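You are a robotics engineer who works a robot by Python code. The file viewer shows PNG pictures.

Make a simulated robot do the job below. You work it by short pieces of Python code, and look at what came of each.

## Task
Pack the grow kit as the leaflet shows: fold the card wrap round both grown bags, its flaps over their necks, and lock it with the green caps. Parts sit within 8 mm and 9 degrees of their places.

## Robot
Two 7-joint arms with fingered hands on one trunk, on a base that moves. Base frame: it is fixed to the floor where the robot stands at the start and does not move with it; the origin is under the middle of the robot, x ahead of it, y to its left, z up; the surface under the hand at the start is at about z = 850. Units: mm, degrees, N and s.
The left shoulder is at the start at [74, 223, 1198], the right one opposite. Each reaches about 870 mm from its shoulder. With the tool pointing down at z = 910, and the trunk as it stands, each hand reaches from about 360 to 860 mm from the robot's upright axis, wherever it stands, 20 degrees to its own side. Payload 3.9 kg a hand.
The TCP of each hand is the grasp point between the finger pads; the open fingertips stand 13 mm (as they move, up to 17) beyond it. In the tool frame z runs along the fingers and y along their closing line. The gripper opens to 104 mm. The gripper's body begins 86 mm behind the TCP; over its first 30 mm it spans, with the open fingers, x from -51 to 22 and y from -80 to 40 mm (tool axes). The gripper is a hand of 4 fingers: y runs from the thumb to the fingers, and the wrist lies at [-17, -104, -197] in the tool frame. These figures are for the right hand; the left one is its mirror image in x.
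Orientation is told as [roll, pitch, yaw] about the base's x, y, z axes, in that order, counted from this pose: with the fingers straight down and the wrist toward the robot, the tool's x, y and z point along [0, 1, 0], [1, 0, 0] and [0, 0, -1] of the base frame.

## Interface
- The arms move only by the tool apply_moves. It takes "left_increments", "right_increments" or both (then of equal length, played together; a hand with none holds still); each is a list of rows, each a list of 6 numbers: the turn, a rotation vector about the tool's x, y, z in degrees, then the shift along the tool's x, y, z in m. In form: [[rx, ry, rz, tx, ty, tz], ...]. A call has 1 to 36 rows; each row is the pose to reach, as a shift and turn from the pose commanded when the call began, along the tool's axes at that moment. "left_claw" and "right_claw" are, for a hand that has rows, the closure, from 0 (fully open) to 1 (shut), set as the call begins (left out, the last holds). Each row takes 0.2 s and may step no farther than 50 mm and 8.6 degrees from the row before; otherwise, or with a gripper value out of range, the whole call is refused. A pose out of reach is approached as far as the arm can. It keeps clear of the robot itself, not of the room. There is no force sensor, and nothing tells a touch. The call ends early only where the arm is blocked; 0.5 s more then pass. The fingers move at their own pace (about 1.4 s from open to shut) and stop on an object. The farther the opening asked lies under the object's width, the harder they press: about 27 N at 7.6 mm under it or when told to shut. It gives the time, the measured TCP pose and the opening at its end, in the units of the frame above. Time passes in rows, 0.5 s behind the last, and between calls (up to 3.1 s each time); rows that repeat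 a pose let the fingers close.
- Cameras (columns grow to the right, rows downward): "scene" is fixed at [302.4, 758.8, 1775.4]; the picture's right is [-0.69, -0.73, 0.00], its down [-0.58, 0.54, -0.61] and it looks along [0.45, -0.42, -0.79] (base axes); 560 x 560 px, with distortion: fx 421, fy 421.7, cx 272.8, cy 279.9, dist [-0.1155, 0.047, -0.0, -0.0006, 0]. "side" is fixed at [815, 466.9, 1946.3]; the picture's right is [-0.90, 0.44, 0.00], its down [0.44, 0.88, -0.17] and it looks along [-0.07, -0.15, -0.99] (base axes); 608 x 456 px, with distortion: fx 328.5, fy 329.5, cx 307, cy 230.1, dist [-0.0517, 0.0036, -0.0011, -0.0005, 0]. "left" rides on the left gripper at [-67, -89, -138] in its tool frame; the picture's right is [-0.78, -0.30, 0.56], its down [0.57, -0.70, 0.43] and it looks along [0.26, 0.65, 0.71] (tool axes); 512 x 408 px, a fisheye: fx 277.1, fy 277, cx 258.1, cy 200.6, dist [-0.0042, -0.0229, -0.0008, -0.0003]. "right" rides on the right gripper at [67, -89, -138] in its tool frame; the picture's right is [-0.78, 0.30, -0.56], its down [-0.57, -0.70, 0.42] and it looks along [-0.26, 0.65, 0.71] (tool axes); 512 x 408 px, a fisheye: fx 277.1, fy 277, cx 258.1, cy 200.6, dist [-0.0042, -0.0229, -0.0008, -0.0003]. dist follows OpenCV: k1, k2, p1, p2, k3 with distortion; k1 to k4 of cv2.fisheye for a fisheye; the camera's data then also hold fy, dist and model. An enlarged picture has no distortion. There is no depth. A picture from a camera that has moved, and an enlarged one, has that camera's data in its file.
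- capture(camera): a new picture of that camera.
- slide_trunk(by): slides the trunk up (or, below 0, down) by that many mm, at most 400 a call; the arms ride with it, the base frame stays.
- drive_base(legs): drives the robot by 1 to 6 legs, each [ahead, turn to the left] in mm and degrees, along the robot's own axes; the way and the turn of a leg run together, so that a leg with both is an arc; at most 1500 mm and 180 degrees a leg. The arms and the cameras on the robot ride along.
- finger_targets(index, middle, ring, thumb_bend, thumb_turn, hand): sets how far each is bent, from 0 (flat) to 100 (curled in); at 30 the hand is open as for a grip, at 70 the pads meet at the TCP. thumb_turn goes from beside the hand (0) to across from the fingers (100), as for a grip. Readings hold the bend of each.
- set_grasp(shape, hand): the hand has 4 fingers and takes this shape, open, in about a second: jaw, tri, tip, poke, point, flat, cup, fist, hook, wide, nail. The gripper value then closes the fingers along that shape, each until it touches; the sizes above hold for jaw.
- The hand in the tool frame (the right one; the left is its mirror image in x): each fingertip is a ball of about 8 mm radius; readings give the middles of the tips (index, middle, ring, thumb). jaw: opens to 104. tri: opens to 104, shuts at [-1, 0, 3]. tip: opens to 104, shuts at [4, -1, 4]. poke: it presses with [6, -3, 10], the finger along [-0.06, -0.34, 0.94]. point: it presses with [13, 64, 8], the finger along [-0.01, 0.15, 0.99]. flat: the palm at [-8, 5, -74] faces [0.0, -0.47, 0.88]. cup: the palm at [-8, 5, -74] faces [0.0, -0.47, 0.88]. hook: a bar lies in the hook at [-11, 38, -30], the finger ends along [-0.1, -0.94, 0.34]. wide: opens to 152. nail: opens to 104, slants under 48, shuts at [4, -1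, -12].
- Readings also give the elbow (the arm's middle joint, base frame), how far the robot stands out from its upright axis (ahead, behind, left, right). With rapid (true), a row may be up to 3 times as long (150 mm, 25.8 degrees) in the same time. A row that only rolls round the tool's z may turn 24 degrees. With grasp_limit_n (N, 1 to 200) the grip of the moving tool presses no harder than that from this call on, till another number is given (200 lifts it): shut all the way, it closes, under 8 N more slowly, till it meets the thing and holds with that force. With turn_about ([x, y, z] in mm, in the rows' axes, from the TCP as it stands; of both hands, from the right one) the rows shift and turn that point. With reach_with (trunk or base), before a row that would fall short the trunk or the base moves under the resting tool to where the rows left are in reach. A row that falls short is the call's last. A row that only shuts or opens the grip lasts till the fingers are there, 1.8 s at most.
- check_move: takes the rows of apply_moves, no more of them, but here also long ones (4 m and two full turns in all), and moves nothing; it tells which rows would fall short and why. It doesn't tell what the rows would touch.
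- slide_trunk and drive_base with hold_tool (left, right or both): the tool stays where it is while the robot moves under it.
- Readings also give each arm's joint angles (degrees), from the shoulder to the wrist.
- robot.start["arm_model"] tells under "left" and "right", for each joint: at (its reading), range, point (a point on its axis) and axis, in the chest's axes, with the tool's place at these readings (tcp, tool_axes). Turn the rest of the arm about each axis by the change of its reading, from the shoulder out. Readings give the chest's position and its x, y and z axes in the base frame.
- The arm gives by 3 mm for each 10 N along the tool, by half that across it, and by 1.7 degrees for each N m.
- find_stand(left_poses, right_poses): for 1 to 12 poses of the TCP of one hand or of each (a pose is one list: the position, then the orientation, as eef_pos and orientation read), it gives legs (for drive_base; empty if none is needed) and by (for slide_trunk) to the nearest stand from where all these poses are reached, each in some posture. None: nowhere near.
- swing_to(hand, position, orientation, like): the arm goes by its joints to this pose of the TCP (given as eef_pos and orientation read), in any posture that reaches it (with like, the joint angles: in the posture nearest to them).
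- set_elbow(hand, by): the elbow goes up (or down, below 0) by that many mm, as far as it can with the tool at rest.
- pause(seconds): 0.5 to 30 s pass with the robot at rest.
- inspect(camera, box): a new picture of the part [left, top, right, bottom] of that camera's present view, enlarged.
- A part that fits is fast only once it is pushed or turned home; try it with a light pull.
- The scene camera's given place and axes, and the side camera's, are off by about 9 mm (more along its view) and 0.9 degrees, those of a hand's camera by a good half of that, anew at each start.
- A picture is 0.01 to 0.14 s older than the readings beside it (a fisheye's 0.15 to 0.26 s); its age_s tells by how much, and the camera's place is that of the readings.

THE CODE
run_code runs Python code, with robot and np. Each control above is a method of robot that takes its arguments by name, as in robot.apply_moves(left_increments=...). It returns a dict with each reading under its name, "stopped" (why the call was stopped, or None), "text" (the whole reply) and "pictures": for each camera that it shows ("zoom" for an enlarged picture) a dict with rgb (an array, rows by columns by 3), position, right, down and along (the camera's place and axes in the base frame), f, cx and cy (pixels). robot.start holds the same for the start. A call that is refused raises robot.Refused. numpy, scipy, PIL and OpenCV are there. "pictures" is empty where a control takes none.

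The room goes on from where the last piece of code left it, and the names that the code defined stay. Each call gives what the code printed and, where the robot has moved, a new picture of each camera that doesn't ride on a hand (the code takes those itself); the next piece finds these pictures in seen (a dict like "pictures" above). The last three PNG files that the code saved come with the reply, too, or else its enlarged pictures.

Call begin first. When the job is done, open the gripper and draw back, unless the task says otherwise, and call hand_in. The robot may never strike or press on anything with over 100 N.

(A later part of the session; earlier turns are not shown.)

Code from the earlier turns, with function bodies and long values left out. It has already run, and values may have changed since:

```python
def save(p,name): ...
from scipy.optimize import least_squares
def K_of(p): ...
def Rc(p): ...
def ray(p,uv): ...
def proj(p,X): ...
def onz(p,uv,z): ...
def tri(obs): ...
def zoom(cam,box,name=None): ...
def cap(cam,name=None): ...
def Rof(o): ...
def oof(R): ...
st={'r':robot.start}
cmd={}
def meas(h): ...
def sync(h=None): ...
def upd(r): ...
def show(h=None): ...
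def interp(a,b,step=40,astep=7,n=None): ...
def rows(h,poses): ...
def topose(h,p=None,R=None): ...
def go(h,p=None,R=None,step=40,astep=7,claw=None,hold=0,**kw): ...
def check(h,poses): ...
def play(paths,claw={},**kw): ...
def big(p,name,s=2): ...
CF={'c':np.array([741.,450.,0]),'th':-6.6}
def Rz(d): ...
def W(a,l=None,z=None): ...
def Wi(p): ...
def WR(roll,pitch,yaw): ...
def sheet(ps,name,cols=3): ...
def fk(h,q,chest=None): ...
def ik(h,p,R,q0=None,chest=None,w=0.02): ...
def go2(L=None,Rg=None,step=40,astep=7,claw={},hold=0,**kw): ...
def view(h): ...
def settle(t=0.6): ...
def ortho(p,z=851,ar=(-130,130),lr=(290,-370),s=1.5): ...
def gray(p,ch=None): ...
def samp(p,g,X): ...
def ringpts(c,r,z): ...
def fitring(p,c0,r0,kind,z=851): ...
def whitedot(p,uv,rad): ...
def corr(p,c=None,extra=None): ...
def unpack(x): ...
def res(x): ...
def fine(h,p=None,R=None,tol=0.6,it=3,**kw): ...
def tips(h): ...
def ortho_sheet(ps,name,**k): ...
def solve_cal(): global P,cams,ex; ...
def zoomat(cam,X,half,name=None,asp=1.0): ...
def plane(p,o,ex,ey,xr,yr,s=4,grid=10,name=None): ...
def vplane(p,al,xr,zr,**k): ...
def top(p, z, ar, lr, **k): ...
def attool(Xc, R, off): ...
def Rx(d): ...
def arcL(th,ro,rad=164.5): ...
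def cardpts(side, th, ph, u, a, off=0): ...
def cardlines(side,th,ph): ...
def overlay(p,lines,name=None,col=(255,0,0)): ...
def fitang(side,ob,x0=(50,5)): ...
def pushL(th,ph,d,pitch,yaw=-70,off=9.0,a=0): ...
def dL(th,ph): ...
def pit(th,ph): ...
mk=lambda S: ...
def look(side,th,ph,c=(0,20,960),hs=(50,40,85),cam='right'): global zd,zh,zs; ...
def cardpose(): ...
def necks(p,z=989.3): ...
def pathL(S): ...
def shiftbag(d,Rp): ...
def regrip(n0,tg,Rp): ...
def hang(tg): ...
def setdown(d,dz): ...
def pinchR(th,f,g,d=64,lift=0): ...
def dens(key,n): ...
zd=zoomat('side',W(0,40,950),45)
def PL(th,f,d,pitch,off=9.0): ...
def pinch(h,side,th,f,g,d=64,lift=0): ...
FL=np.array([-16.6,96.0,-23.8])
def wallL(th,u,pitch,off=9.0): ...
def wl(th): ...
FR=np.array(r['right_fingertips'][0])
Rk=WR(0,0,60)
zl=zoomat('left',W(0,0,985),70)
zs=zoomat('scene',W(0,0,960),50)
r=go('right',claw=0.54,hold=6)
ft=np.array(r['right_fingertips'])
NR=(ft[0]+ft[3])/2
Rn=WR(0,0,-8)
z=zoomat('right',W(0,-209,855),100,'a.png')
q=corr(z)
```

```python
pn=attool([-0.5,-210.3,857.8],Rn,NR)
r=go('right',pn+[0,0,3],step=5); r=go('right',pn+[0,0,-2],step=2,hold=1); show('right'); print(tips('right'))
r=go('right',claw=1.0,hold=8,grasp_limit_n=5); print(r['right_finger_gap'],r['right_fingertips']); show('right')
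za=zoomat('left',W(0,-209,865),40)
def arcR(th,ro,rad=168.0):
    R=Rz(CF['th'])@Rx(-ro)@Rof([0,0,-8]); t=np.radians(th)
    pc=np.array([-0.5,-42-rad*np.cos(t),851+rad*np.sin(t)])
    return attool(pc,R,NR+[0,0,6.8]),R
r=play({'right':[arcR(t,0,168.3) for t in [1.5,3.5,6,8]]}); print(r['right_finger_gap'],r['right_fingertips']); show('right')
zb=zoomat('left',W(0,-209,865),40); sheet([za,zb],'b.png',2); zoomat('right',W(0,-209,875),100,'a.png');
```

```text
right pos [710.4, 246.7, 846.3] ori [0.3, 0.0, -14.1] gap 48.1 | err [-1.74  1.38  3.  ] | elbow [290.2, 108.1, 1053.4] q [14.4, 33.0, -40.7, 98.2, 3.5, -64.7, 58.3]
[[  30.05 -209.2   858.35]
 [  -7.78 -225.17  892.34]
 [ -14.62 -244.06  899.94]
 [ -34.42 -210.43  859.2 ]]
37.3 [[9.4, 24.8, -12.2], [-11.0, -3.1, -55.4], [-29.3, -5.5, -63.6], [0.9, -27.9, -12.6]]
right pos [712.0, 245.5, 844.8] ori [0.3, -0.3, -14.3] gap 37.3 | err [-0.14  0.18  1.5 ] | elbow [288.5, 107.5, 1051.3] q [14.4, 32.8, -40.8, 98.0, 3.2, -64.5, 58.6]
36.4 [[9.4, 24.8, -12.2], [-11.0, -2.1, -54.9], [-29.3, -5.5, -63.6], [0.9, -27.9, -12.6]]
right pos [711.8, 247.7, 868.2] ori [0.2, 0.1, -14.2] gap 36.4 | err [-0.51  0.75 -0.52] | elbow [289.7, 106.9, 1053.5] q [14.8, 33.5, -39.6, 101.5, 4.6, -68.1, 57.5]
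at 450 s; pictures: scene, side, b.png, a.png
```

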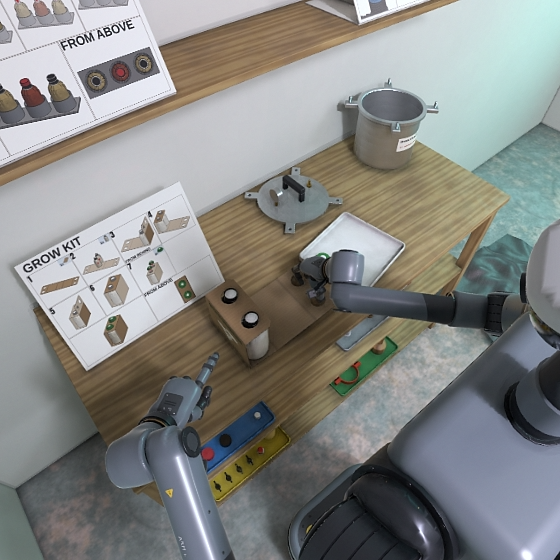

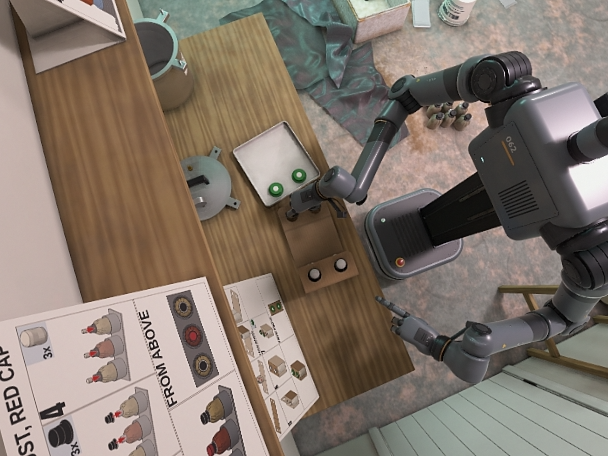

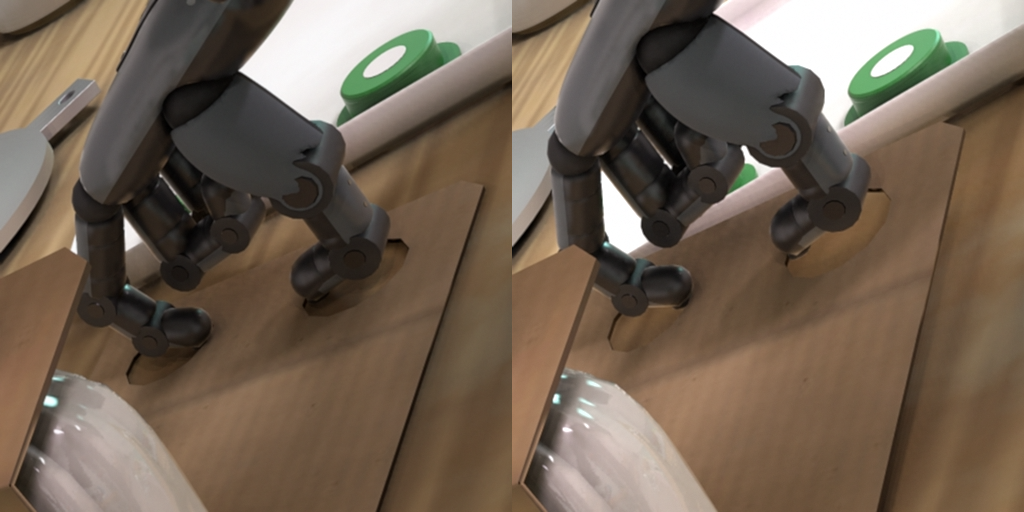

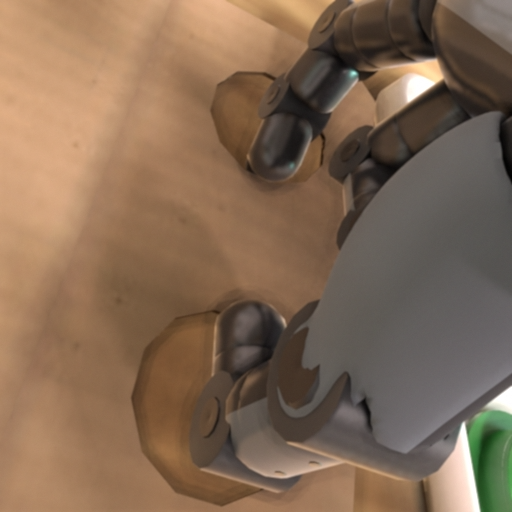

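```python
go('left',W(-140,300,990),WR(0,-15,-55))
up=[arcR(t,(t-8)*0.68,167.3) for t in np.arange(11,77.1,3.3)]
dn=[arcR(t,(t-8)*0.68,167.3) for t in np.arange(74,46.9,-3.3)]
print(check('right',up+dn))
r=play({'right':up}); print(r['right_finger_gap']); show('right')
zoomat('right',meas('right')[0],110,'a.png')
r=play({'right':dn}); r=go('right',claw=0.53,hold=8); print(r['right_finger_gap']); settle()
zoomat('right',meas('right')[0],110,'b.png');
```

```text
every row is in reach
right fingertips at the last pose, as now bent (base frame): [[744.0, 306.0, 979.0], [714.0, 314.0, 1024.0], [707.0, 302.0, 1039.0], [690.0, 311.0, 981.0]]
0.0
right pos [725.1, 372.3, 1012.7] ori [-46.4, -6.1, -12.0] gap 0.0 | err [-1.04 -0.5  -1.44] | elbow [442.2, 241.0, 1105.2] q [47.7, 9.2, -62.9, 81.0, -12.4, -115.3, 47.3]
48.8
at 461 s; pictures: scene, side, a.png, b.png
```

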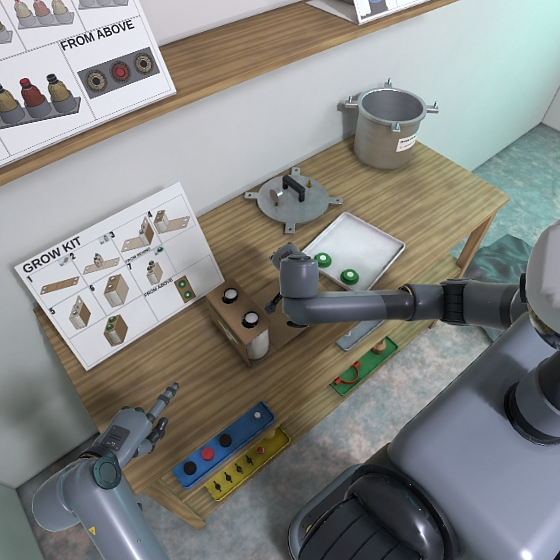

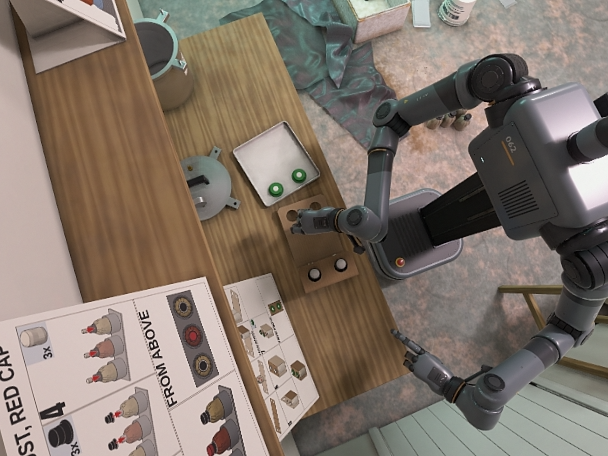

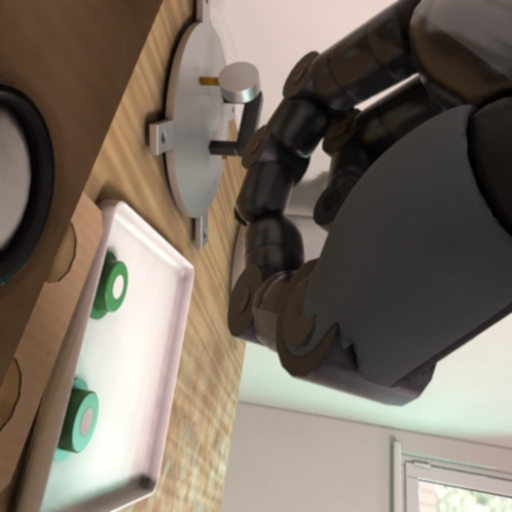

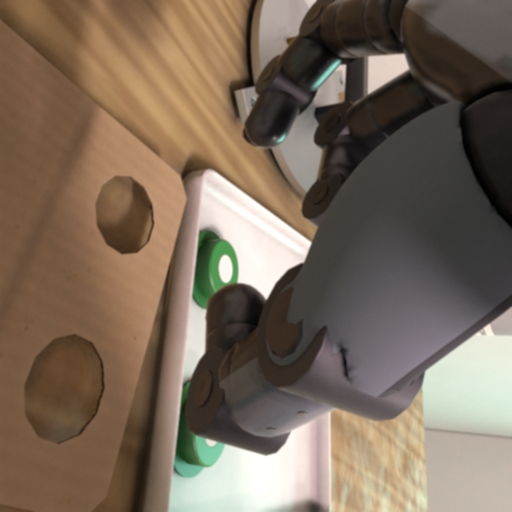

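```python
go('right',W(-60,-230,1020),WR(0,0,0)); go('right',W(-110,-330,1000),WR(0,-5,35)); settle()
look(-1,10,0,c=(0,-140,880),hs=(60,50,100)); print(necks(zoomat('side',W(0,0,950),45)))
```

```text
[[ 39.5  -1. ]
 [-42.5  -1. ]]
at 465 s; pictures: scene, side, a.png, b.png, c.png
```

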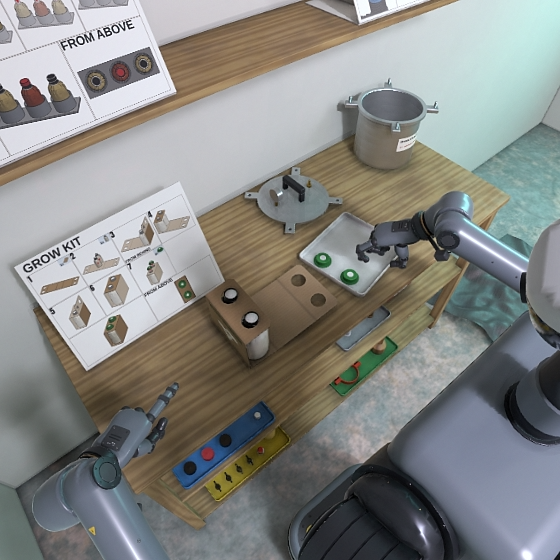

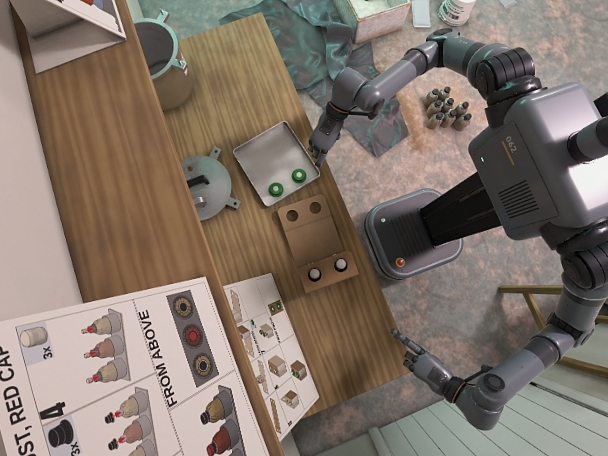

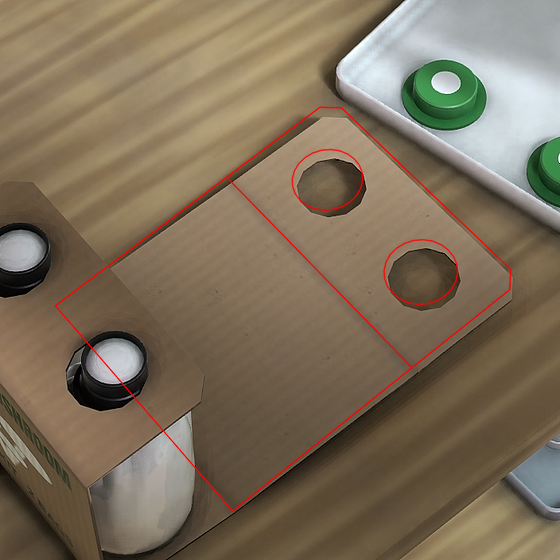

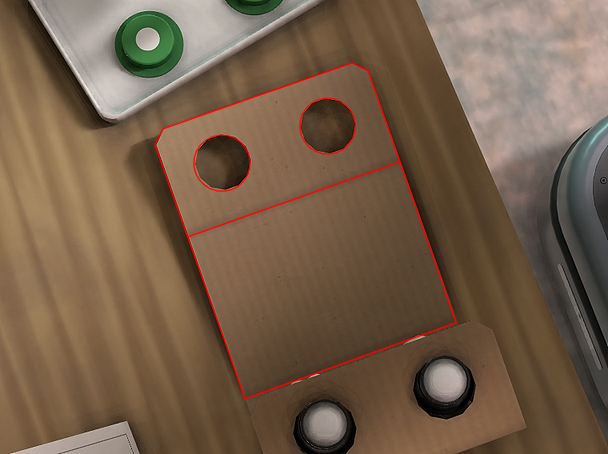

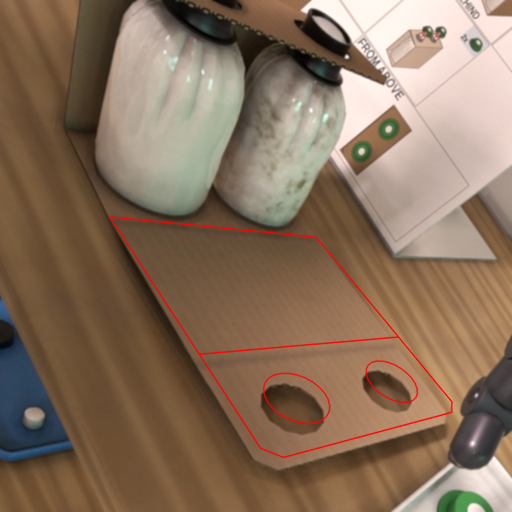

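```python
x,e=fitang(-1,[(zs,167.8,41,(331,187)),(zs,167.8,-41,(423,279)),(zh,167.8,41,(387,391)),(zh,167.8,-41,(293,408)),(zh,125.5,-82.5,(200,356)),(zs,125.5,-82.5,(413,369))],(9,-5)); print(x,e)
Hc=cardpts(-1,x[0],x[1],168,0); print(Hc)
r=go('right',W(-20,-209,950),WR(0,0,-8),claw=0.55,grasp_limit_n=10)
ft=np.array(st['r']['right_fingertips']); NR=(ft[0]+ft[3])/2; print(NR,st['r']['right_finger_gap'])
fine('right',attool([-0.5,Hc[1]-0.7,Hc[2]+14],Rn,NR),Rn,step=15)
go('right',attool([-0.5,Hc[1]-0.7,Hc[2]-5],Rn,NR),step=4,hold=1); show('right'); print(tips('right'))
zoomat('right',W(Hc),100,'a.png'); zoomat('left',W(Hc),30,'b.png');
```

```text
[ 8.87 -7.74] 3.3559457789685325
[   0.   -207.49  871.08]
[  5.85  -0.55 -12.65] 46.9
right pos [710.8, 246.4, 854.7] ori [-0.2, 0.2, -14.5] gap 46.9 | err [-0.87 -0.73  1.27] | elbow [279.4, 146.1, 1029.9] q [10.6, 24.1, -32.6, 98.1, -1.2, -67.7, 49.1]
[[  30.18 -208.82  866.76]
 [  -7.51 -224.97  899.35]
 [ -12.06 -243.38  908.73]
 [ -32.61 -209.13  867.91]]
at 473 s; pictures: scene, side, a.png, b.png
```

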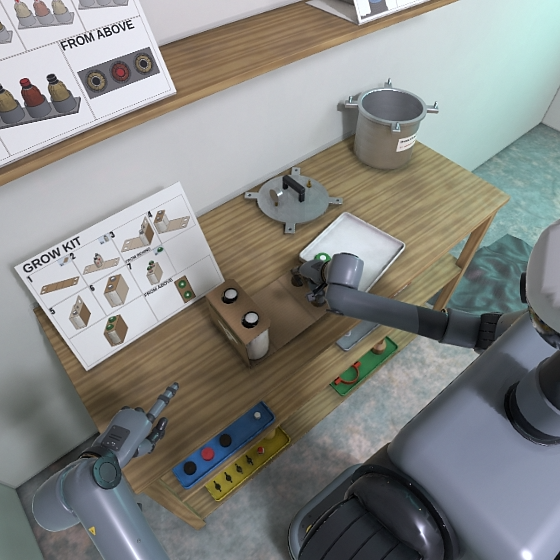

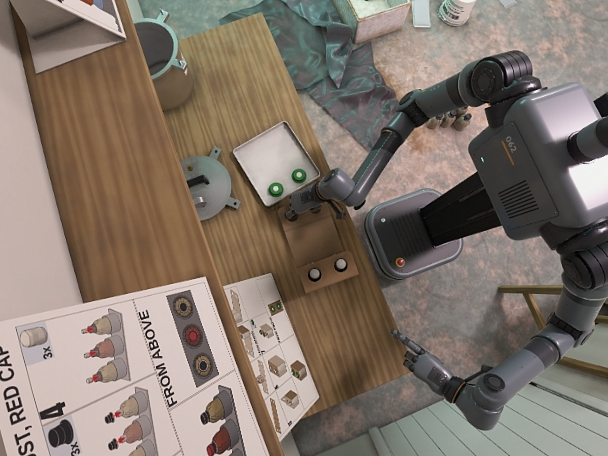

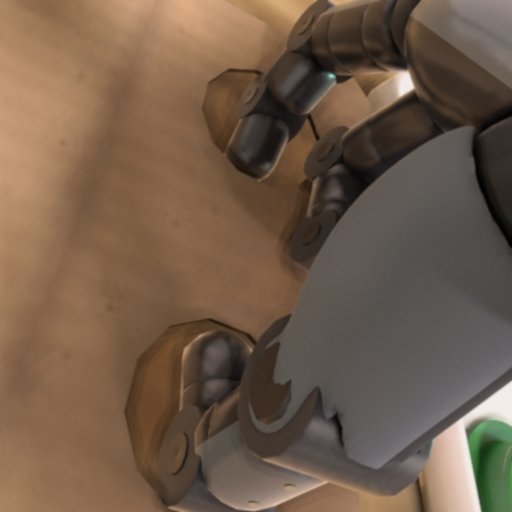

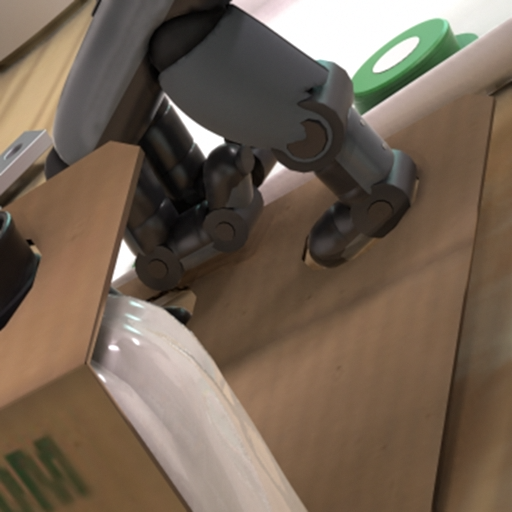

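```python
r=go('right',claw=0.76,hold=6,grasp_limit_n=10); print(r['right_finger_gap'],r['right_fingertips'])
za=zoomat('right',W(Hc),100)
def arcR(th,ro,rad=167.3):
    R=Rz(CF['th'])@Rx(-ro)@Rof([0,0,-8]); t=np.radians(th)
    pc=np.array([-0.5,-42-rad*np.cos(t),851+rad*np.sin(t)])
    return attool(pc,R,NR+[0,0,-6.5]),R
up=[arcR(t,t-5-(t-9)*0.15) for t in np.arange(10,70.1,3)]
print(check('right',up))
r=play({'right':up[:7]}); print(r['right_finger_gap'],r['right_fingertips']); show('right')
zb=zoomat('right',meas('right')[0],100); sheet([za,zb],'a.png',2); zoomat('left',meas('right')[0],30,'b.png');
```

```text
21.8 [[10.0, 17.1, -11.9], [-10.8, -2.6, -56.2], [-29.5, -5.0, -62.9], [1.6, -20.2, -13.7]]
every row is in reach
right fingertips at the last pose, as now bent (base frame): [[743.0, 354.0, 1005.0], [723.0, 382.0, 1043.0], [718.0, 378.0, 1062.0], [705.0, 358.0, 1007.0]]
24.0 [[9.3, 19.1, -11.9], [-10.6, -4.0, -48.2], [-29.4, -6.8, -54.8], [0.8, -20.8, -13.1]]
right pos [713.2, 259.5, 914.3] ori [-20.2, -3.0, -14.1] gap 24.0 | err [0.19 0.21 0.71] | elbow [321.4, 163.3, 1037.4] q [19.3, 21.4, -41.0, 98.4, -14.3, -87.4, 46.9]
at 477 s; pictures: scene, side, a.png, b.png
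```

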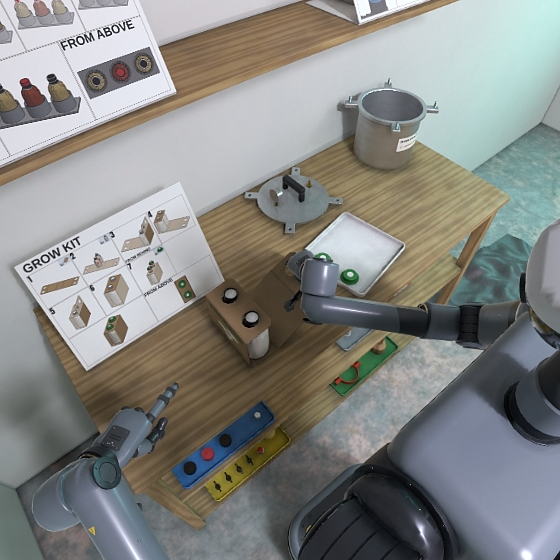

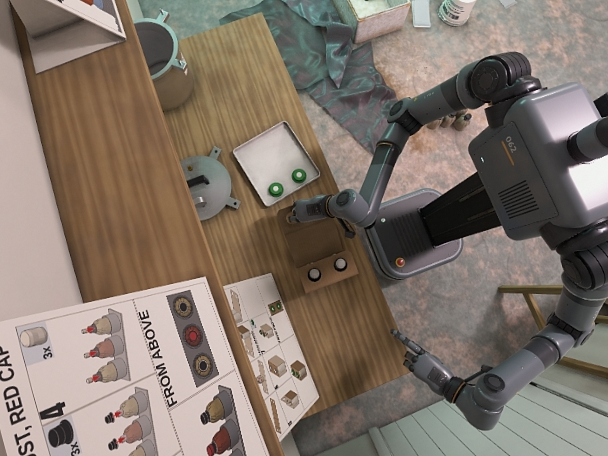

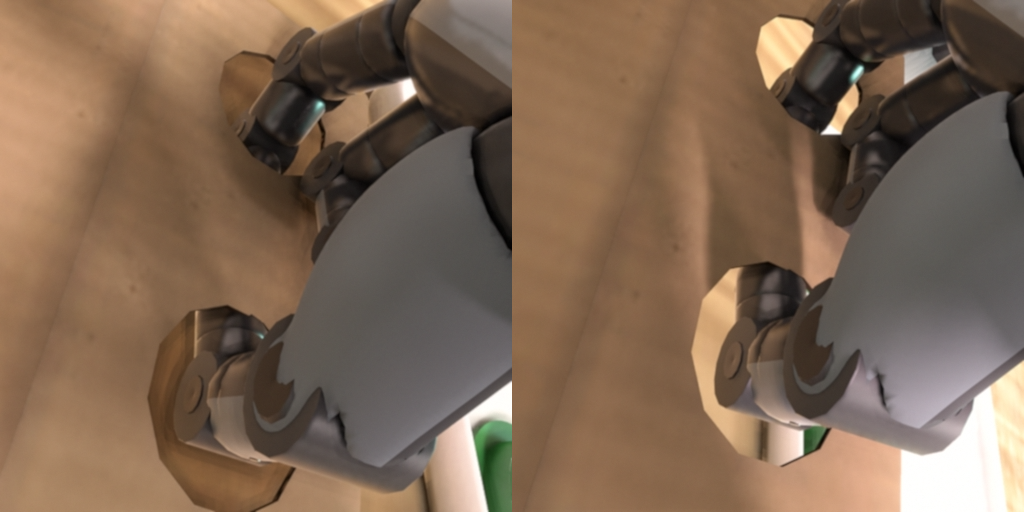

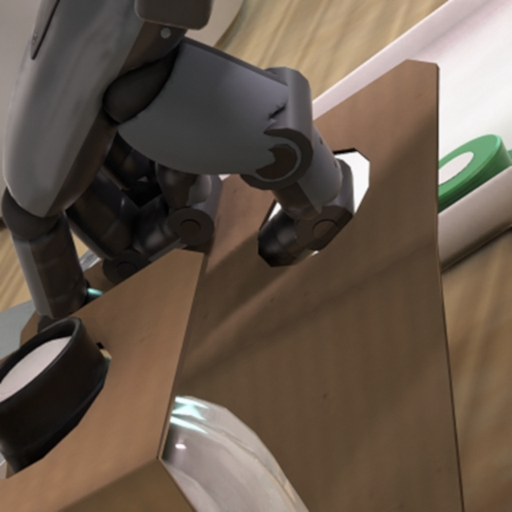

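```python
ro=lambda t: t-5-(t-9)*0.15-max(0,t-46)*0.2
up=[arcR(t,ro(t)) for t in np.arange(31,64.1,3)]
print([Wi(p+R@[67,-89,-138]).round().tolist() for p,R in up[::2]+up[-1:]])
r=play({'right':up}); print(r['right_finger_gap'],r['right_fingertips']); show('right')
zoomat('right',meas('right')[0],110,'a.png'); zoomat('left',W(0,-60,990),45,'b.png')
dn=[arcR(t,ro(t)) for t in np.arange(61,30.9,-3)]
r=play({'right':dn}); r=go('right',claw=0.55,hold=6); print(r['right_finger_gap']); settle()
zoomat('right',meas('right')[0],110,'c.png');
```

```text
[[-80.0, -72.0, 1019.0], [-80.0, -56.0, 1023.0], [-80.0, -39.0, 1025.0], [-80.0, -22.0, 1027.0], [-80.0, -5.0, 1029.0], [-80.0, 13.0, 1029.0], [-80.0, 21.0, 1029.0]]
24.1 [[8.7, 19.9, -11.5], [-10.6, -4.0, -48.2], [-29.4, -6.8, -54.8], [0.8, -20.8, -13.1]]
right pos [721.4, 326.7, 994.0] ori [-47.4, -6.1, -12.0] gap 24.1 | err [ 0.92 -0.63  1.35] | elbow [403.5, 226.6, 1073.7] q [37.5, 10.3, -55.3, 83.2, -24.8, -109.7, 40.1]
47.0
at 486 s; pictures: scene, side, a.png, b.png, c.png
```

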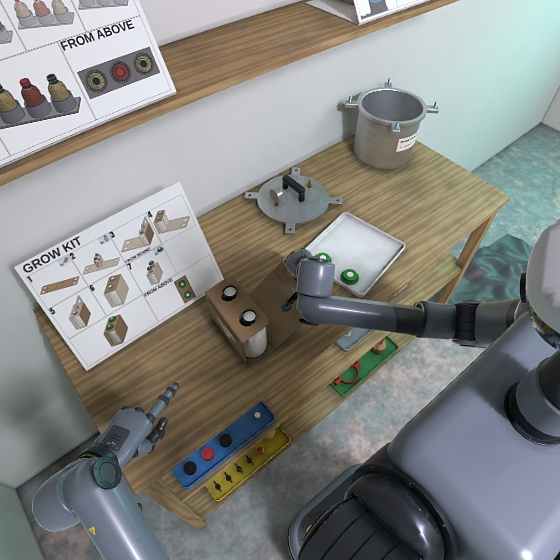

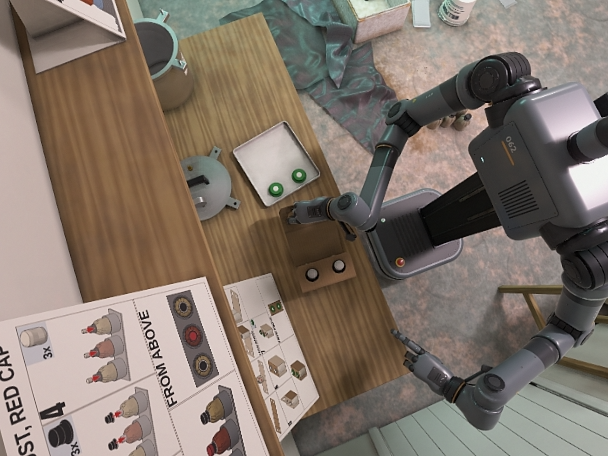

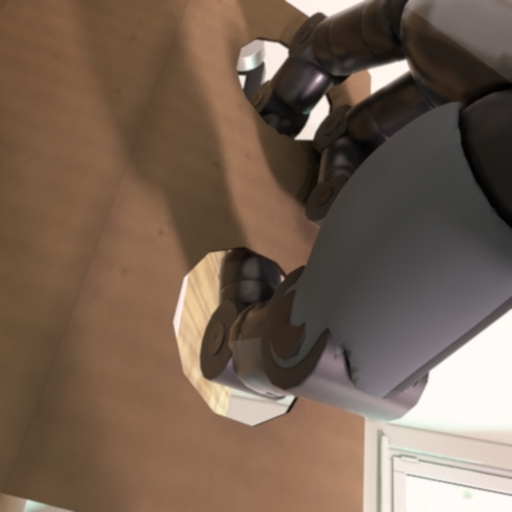

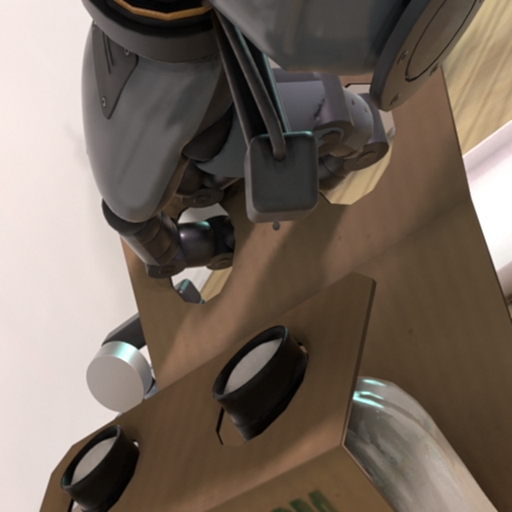

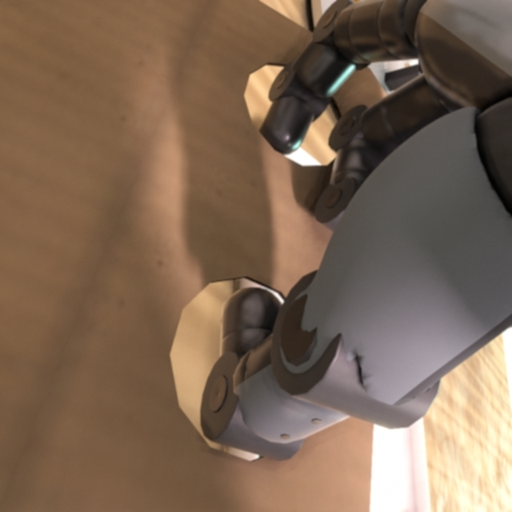

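```python
p,R=cmd['right']; go('right',p-R[:,2]*35,step=5); go('right',W(-40,-220,1040),WR(0,0,0)); go('right',W(-120,-330,1010),WR(0,-5,35)); settle()
look(-1,32,0,c=(0,-90,920),hs=(70,60,110)); z0=zoomat('side',W(0,0,950),45); print(necks(z0))
for z,n in ((zs,'a.png'),(zd,'b.png'),(zh,'c.png')): overlay(z,cardlines(-1,32,0)+cardlines(1,88,85),n)
```

```text
[[ 46.   -3.5]
 [-36.    0. ]]
at 491 s; pictures: scene, side, a.png, b.png, c.png
```

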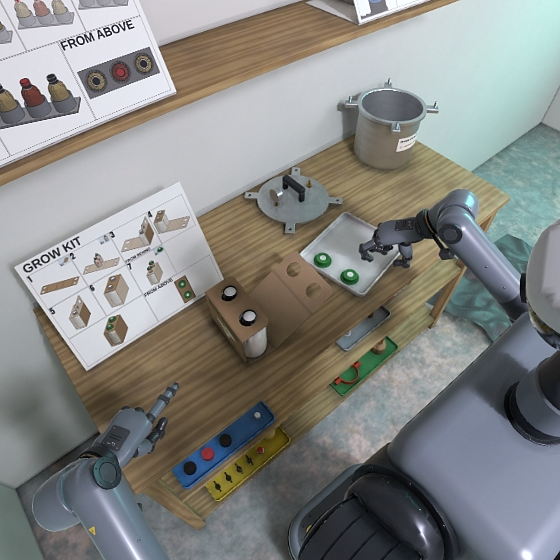

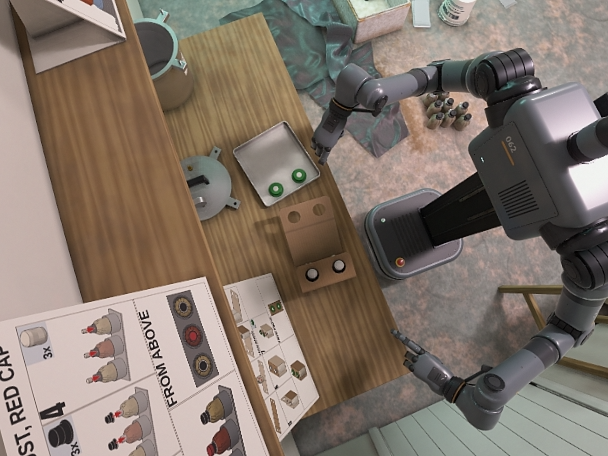

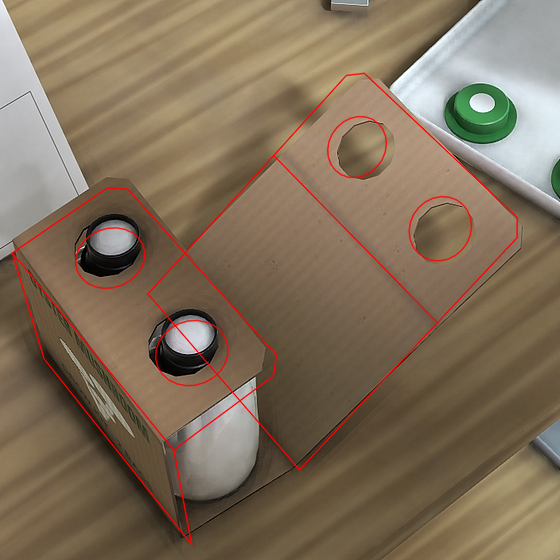

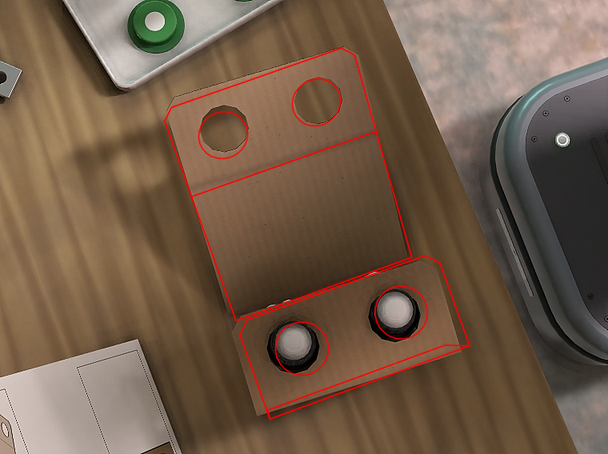

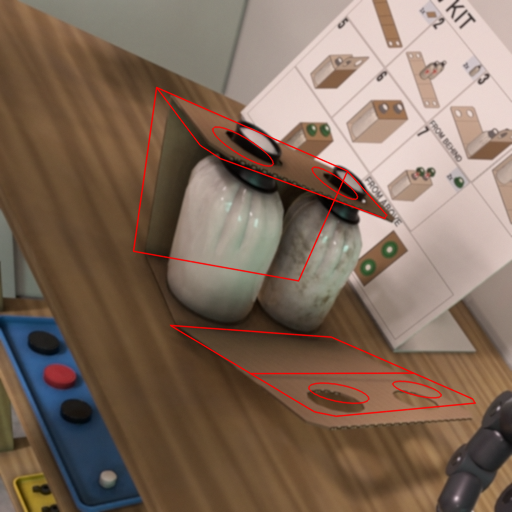

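```python
CF0={'c':CF['c'].copy(),'th':CF['th']}
def fitall(ob,x0):
    c0,t0=CF['c'].copy(),CF['th']
    def f(x):
        CF['c']=c0+Rz(t0)@[x[0],x[1],0]; CF['th']=t0+x[2]
        return np.r_[np.concatenate([proj(corr(p),W(cardpts(s,*(x[3:5] if s>0 else x[5:7]),u,a)))-uv for p,s,u,a,uv in ob]),(x[3:]-np.array(x0))*0.02]
    s=least_squares(f,np.r_[0,0,0,x0],loss='soft_l1'); f(s.x); return s.x,np.abs(s.fun).max()
ob=[(zs,-1,167.8,41,(365,150)),(zs,-1,167.8,-41,(443,232)),(zs,-1,125.5,-82.5,(438,321)),(zs,1,0,-82.5,(184,536)),(zs,1,123,-82.5,(166,446)),(zs,1,123,82.5,(12,243)),(zs,1,191.5,-82.5,(262,372)),(zs,1,200.5,73.5,(125,179)),
(zd,-1,167.8,41,(224,128)),(zd,-1,167.8,-41,(317,101)),(zd,1,123,82.5,(256,415)),(zd,1,123,-82.5,(462,348)),(zd,-1,125.5,82.5,(191,192)),(zd,1,165.3,41,(293,348)),(zd,1,165.3,-41,(394,314)),
(zh,-1,0,-82.5,(177,323)),(zh,-1,167.8,-41,(336,399)),(zh,-1,167.8,41,(416,396))]
x,e=fitall(ob,[88,85,32,0]); print(x,e,CF)
for z,n in ((zs,'a.png'),(zd,'b.png'),(zh,'c.png')): overlay(z,cardlines(-1,*x[5:7])+cardlines(1,*x[3:5]),n)
print(necks(z0))
```

```text
[  4.99  -2.63  -2.14  87.25  83.71  34.11 -13.8 ] 4.14541367071547 {'c': array([740.48, 456.66,   0.  ]), 'th': np.float64(-8.408834111006694)}
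[[ 41.    0.5]
 [-41.    1. ]]
at 491 s; pictures: a.png, b.png, c.png
```

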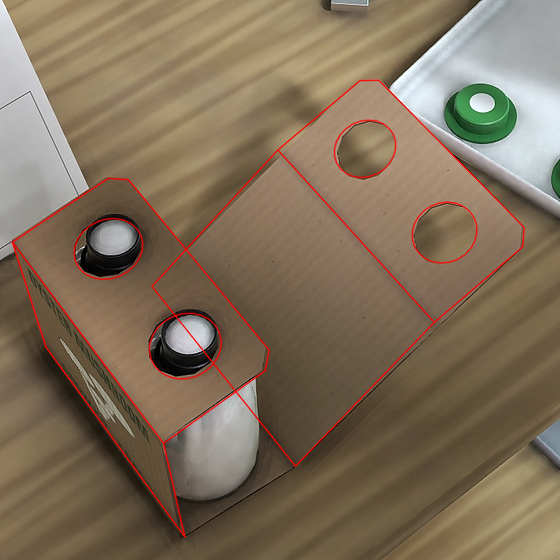

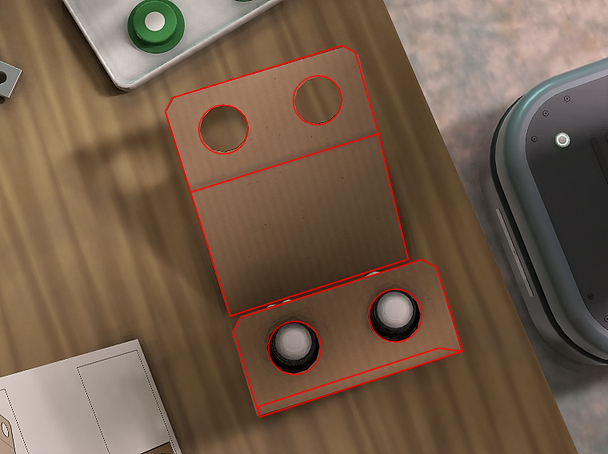

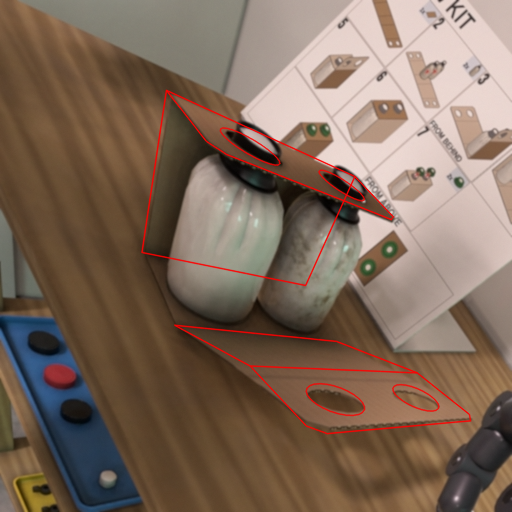

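```python
Rh=WR(0,0,-70)
go('left',attool([-20,90,1040],Rh,FL),Rh); fine('left',attool([0,17,1003],Rh,FL),Rh,step=15)
go('left',attool([0,17,981],Rh,FL),step=3,hold=1); print(tips('left')[0],st['r']['left_fingertips'][0])
go('right',claw=0.3,grasp_limit_n=200); upd(robot.set_grasp(shape='tri',hand='right')); go('right',claw=0.62,hold=5)
keyR=np.array([(34.1,20.3,42,66),(40,36,55,67),(43,52,70,67),(43,72,86,66.5),(40,100,104,66),(32,125,114,66),(24,141,120,66)])
KR=dens(keyR,5); pathQ=[pinch('right',-1,*k) for k in KR]
preQ=(pathQ[0][0]+Rz(CF['th'])@np.array([0,-np.cos(np.radians(28)),np.sin(np.radians(28))])*45,pathQ[0][1])
mid=(preQ[0]+[0,0,50],WR(0,-30,70))
print(check('right',[mid,preQ]+pathQ))
look(1,88,92,c=(0,0,960),cam='left')
```

```text
[  1.57  19.2  983.21] [-16.3, 94.8, -25.2]
every row is in reach
right fingertips at the last pose, as now bent (base frame): [[719.0, 379.0, 930.0], [739.0, 377.0, 929.0], [758.0, 373.0, 997.0], [721.0, 332.0, 959.0]]
at 507 s; pictures: scene, side, a.png, b.png, c.png
```

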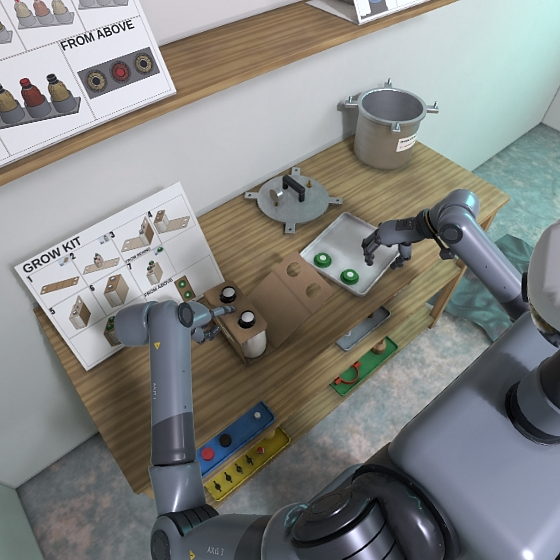

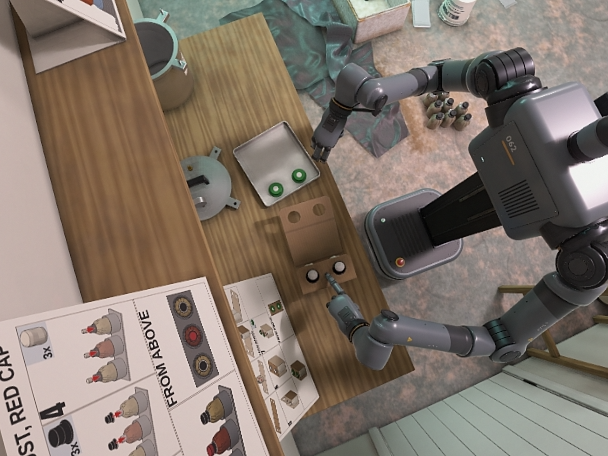

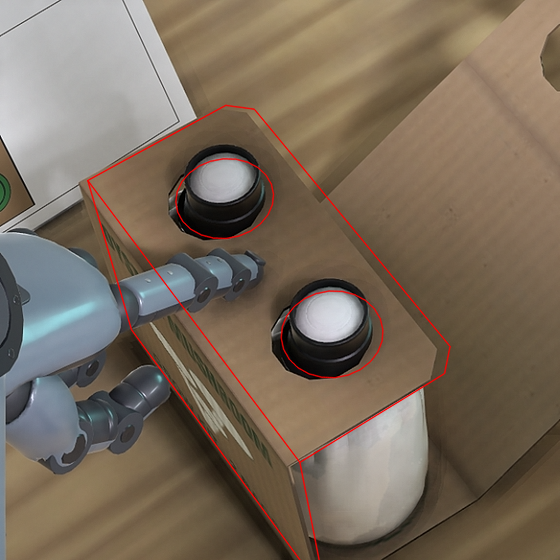

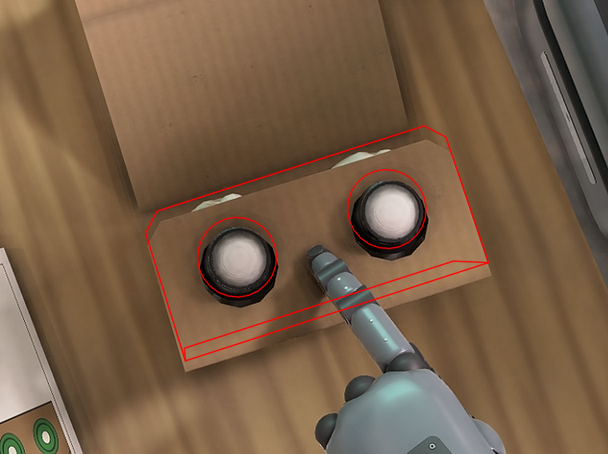

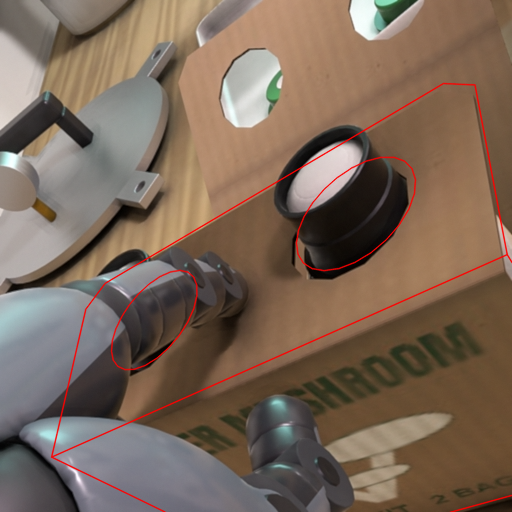

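```python
go('right',*mid); go('right',*preQ,step=20); fine('right',*preQ)
za=zoomat('right',meas('right')[0],110)
fine('right',*pathQ[0],step=8); show('right'); print(tips('right'))
zb=zoomat('right',meas('right')[0],110); sheet([za,zb],'a.png',2); zoomat('scene',W(0,-220,940),50,'b.png');
```

```text
right pos [709.0, 249.8, 947.5] ori [0.1, -48.3, 81.3] gap 40.1 | err [-0.01 -0.83 -0.11] | elbow [365.8, 136.0, 1072.1] q [27.3, 22.4, 7.9, 62.5, 103.5, -96.7, -87.5]
[[  -9.89 -188.47  964.93]
 [  10.01 -187.66  965.45]
 [  29.48 -253.78  978.33]
 [  -1.38 -226.39  925.55]]
at 521 s; pictures: scene, side, a.png, b.png
```

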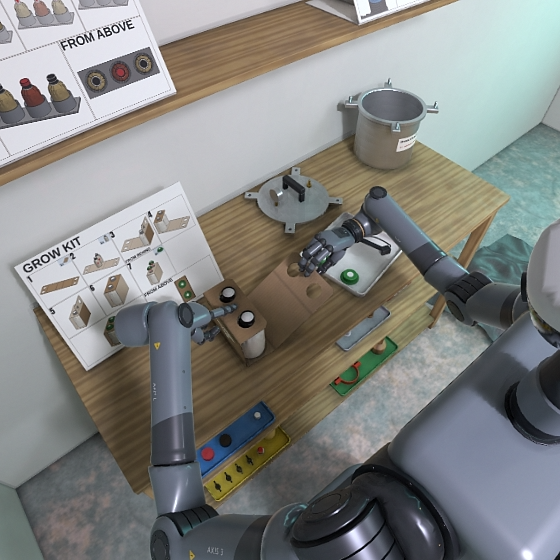

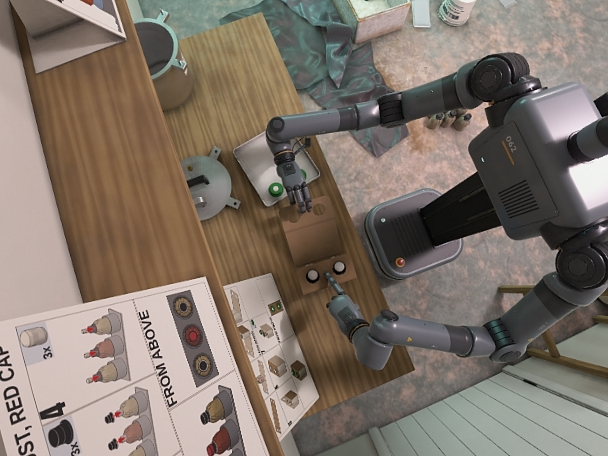

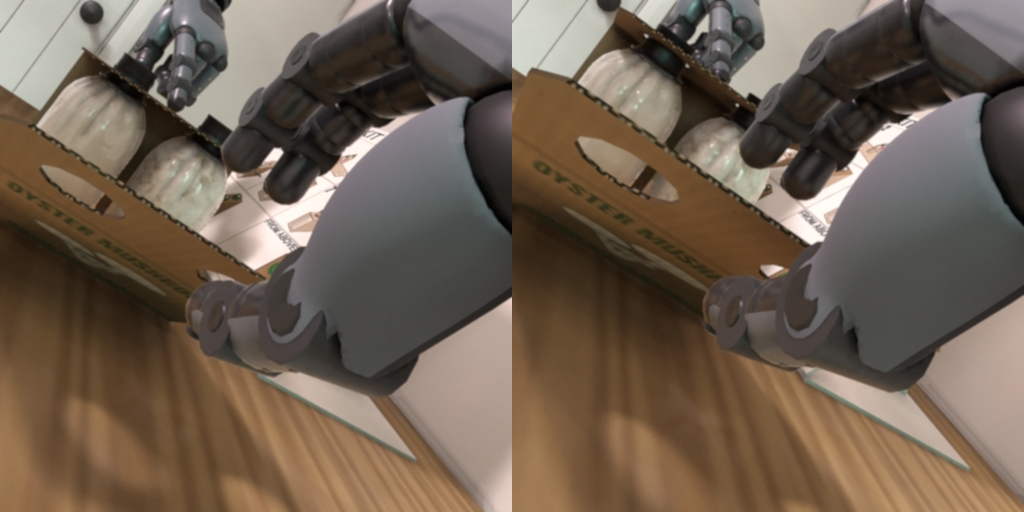

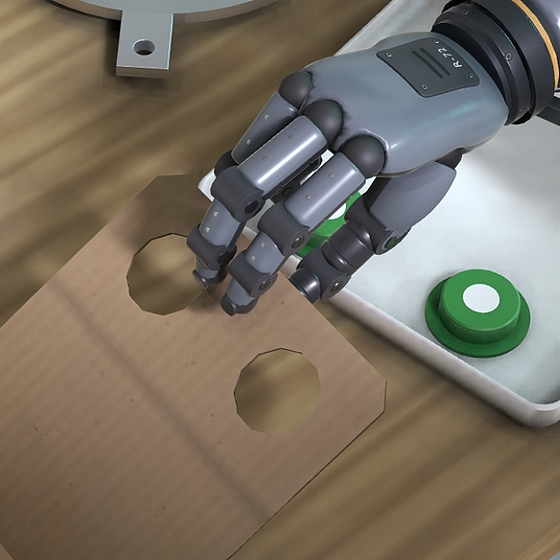

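```python
r=go('right',claw=1.0,hold=7,grasp_limit_n=14); print(r['right_finger_gap'],r['right_fingertips']); show('right')
ims=[]
for i0,i1 in [(1,11),(11,16)]:
    r=play({'right':pathQ[i0:i1]}); print(r['right_fingertips']); show('right')
    k=KR[i1-1]; zs=zoomat('scene',W(0,-110,940),65); ims.append(overlay(zs,cardlines(-1,k[0],k[1]-k[0])+cardlines(1,86.5,92)))
sheet(ims,'a.png',2); zl=zoomat('left',W(0,-130,970),60); overlay(zl,cardlines(-1,k[0],k[1]-k[0]),'b.png');
```

```text
0.2 [[8.0, 4.7, 2.5], [-10.9, 3.6, 4.4], [-29.7, -4.6, -63.4], [-0.2, -10.0, 2.1]]
right pos [709.0, 249.9, 947.5] ori [-0.1, -48.4, 81.5] gap 0.2 | err [-0.01 -0.73 -0.11] | elbow [365.8, 136.0, 1072.1] q [27.3, 22.4, 8.0, 62.5, 103.6, -96.7, -87.7]
[[8.0, 4.7, 2.5], [-10.9, 3.6, 4.4], [-29.7, -4.6, -63.4], [-0.2, -10.0, 2.1]]
right pos [715.5, 284.3, 994.2] ori [-0.4, -20.1, 81.6] gap 0.1 | err [ 1.43 -0.56  1.11] | elbow [361.2, 122.5, 1076.6] q [26.7, 27.0, -5.5, 90.4, 84.9, -89.6, -62.3]
[[7.2, 3.9, 2.4], [-10.7, 3.3, 4.6], [-29.7, -4.6, -63.4], [0.0, -11.5, 1.9]]
right pos [718.6, 304.8, 1005.0] ori [-0.2, -4.1, 81.2] gap 0.0 | err [ 1.35 -1.56  1.67] | elbow [385.7, 124.1, 1095.6] q [32.5, 28.5, -15.7, 95.5, 73.4, -91.4, -50.2]
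at 529 s; pictures: scene, side, a.png, b.png
```

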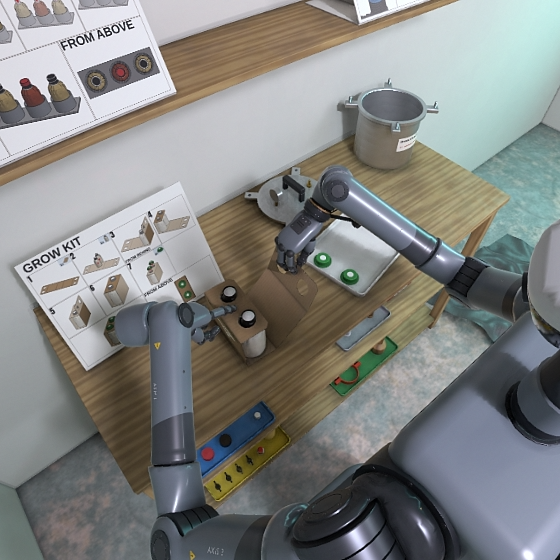

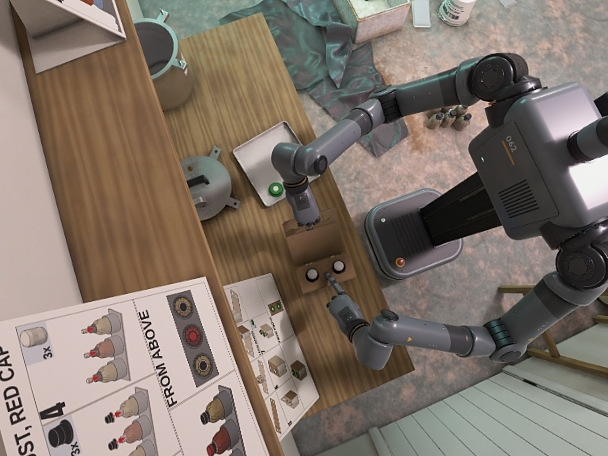

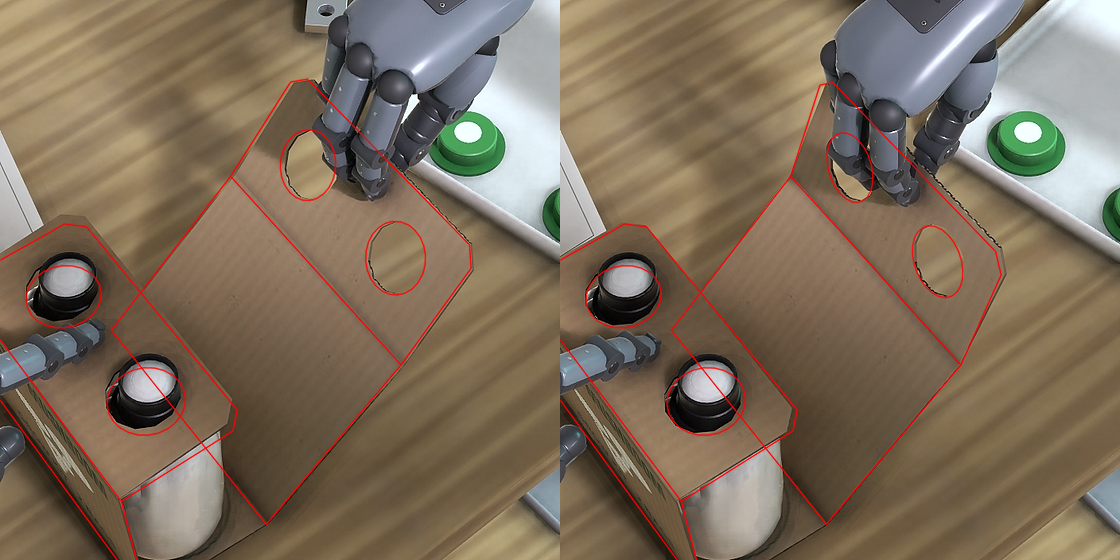

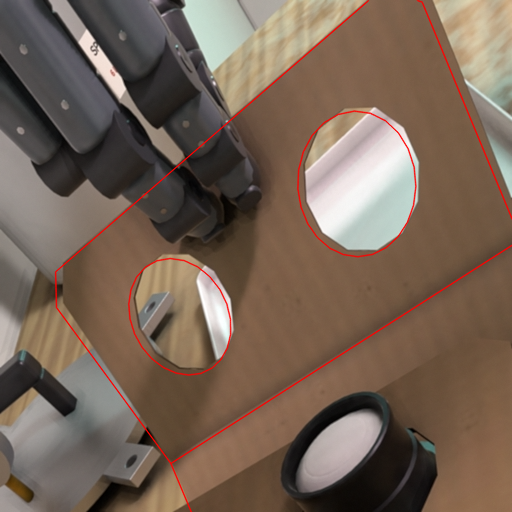

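```python
r=play({'right':pathQ[16:27]}); print(r['right_fingertips']); show('right')
k=KR[26]; print(k); zs=zoomat('scene',W(0,-80,950),55); overlay(zs,cardlines(-1,k[0],k[1]-k[0])+cardlines(1,86.5,92),'a.png')
zl=zoomat('left',W(0,-60,980),70); overlay(zl,cardlines(-1,k[0],k[1]-k[0]),'b.png');
zr=zoomat('right',W(0,-60,970),100,'c.png')
```

```text
[[7.2, 3.9, 2.4], [-10.7, 3.3, 4.6], [-29.7, -4.6, -63.4], [-0.3, -9.6, 2.1]]
right pos [726.2, 352.3, 969.7] ori [-0.3, 25.3, 81.1] gap 0.0 | err [ 2.15 -0.06  0.9 ] | elbow [435.9, 169.4, 1124.0] q [45.8, 22.6, -38.9, 87.0, 54.4, -96.6, -36.5]
[ 30.4 128.2 115.2  66. ]
at 532 s; pictures: scene, side, a.png, b.png, c.png
```

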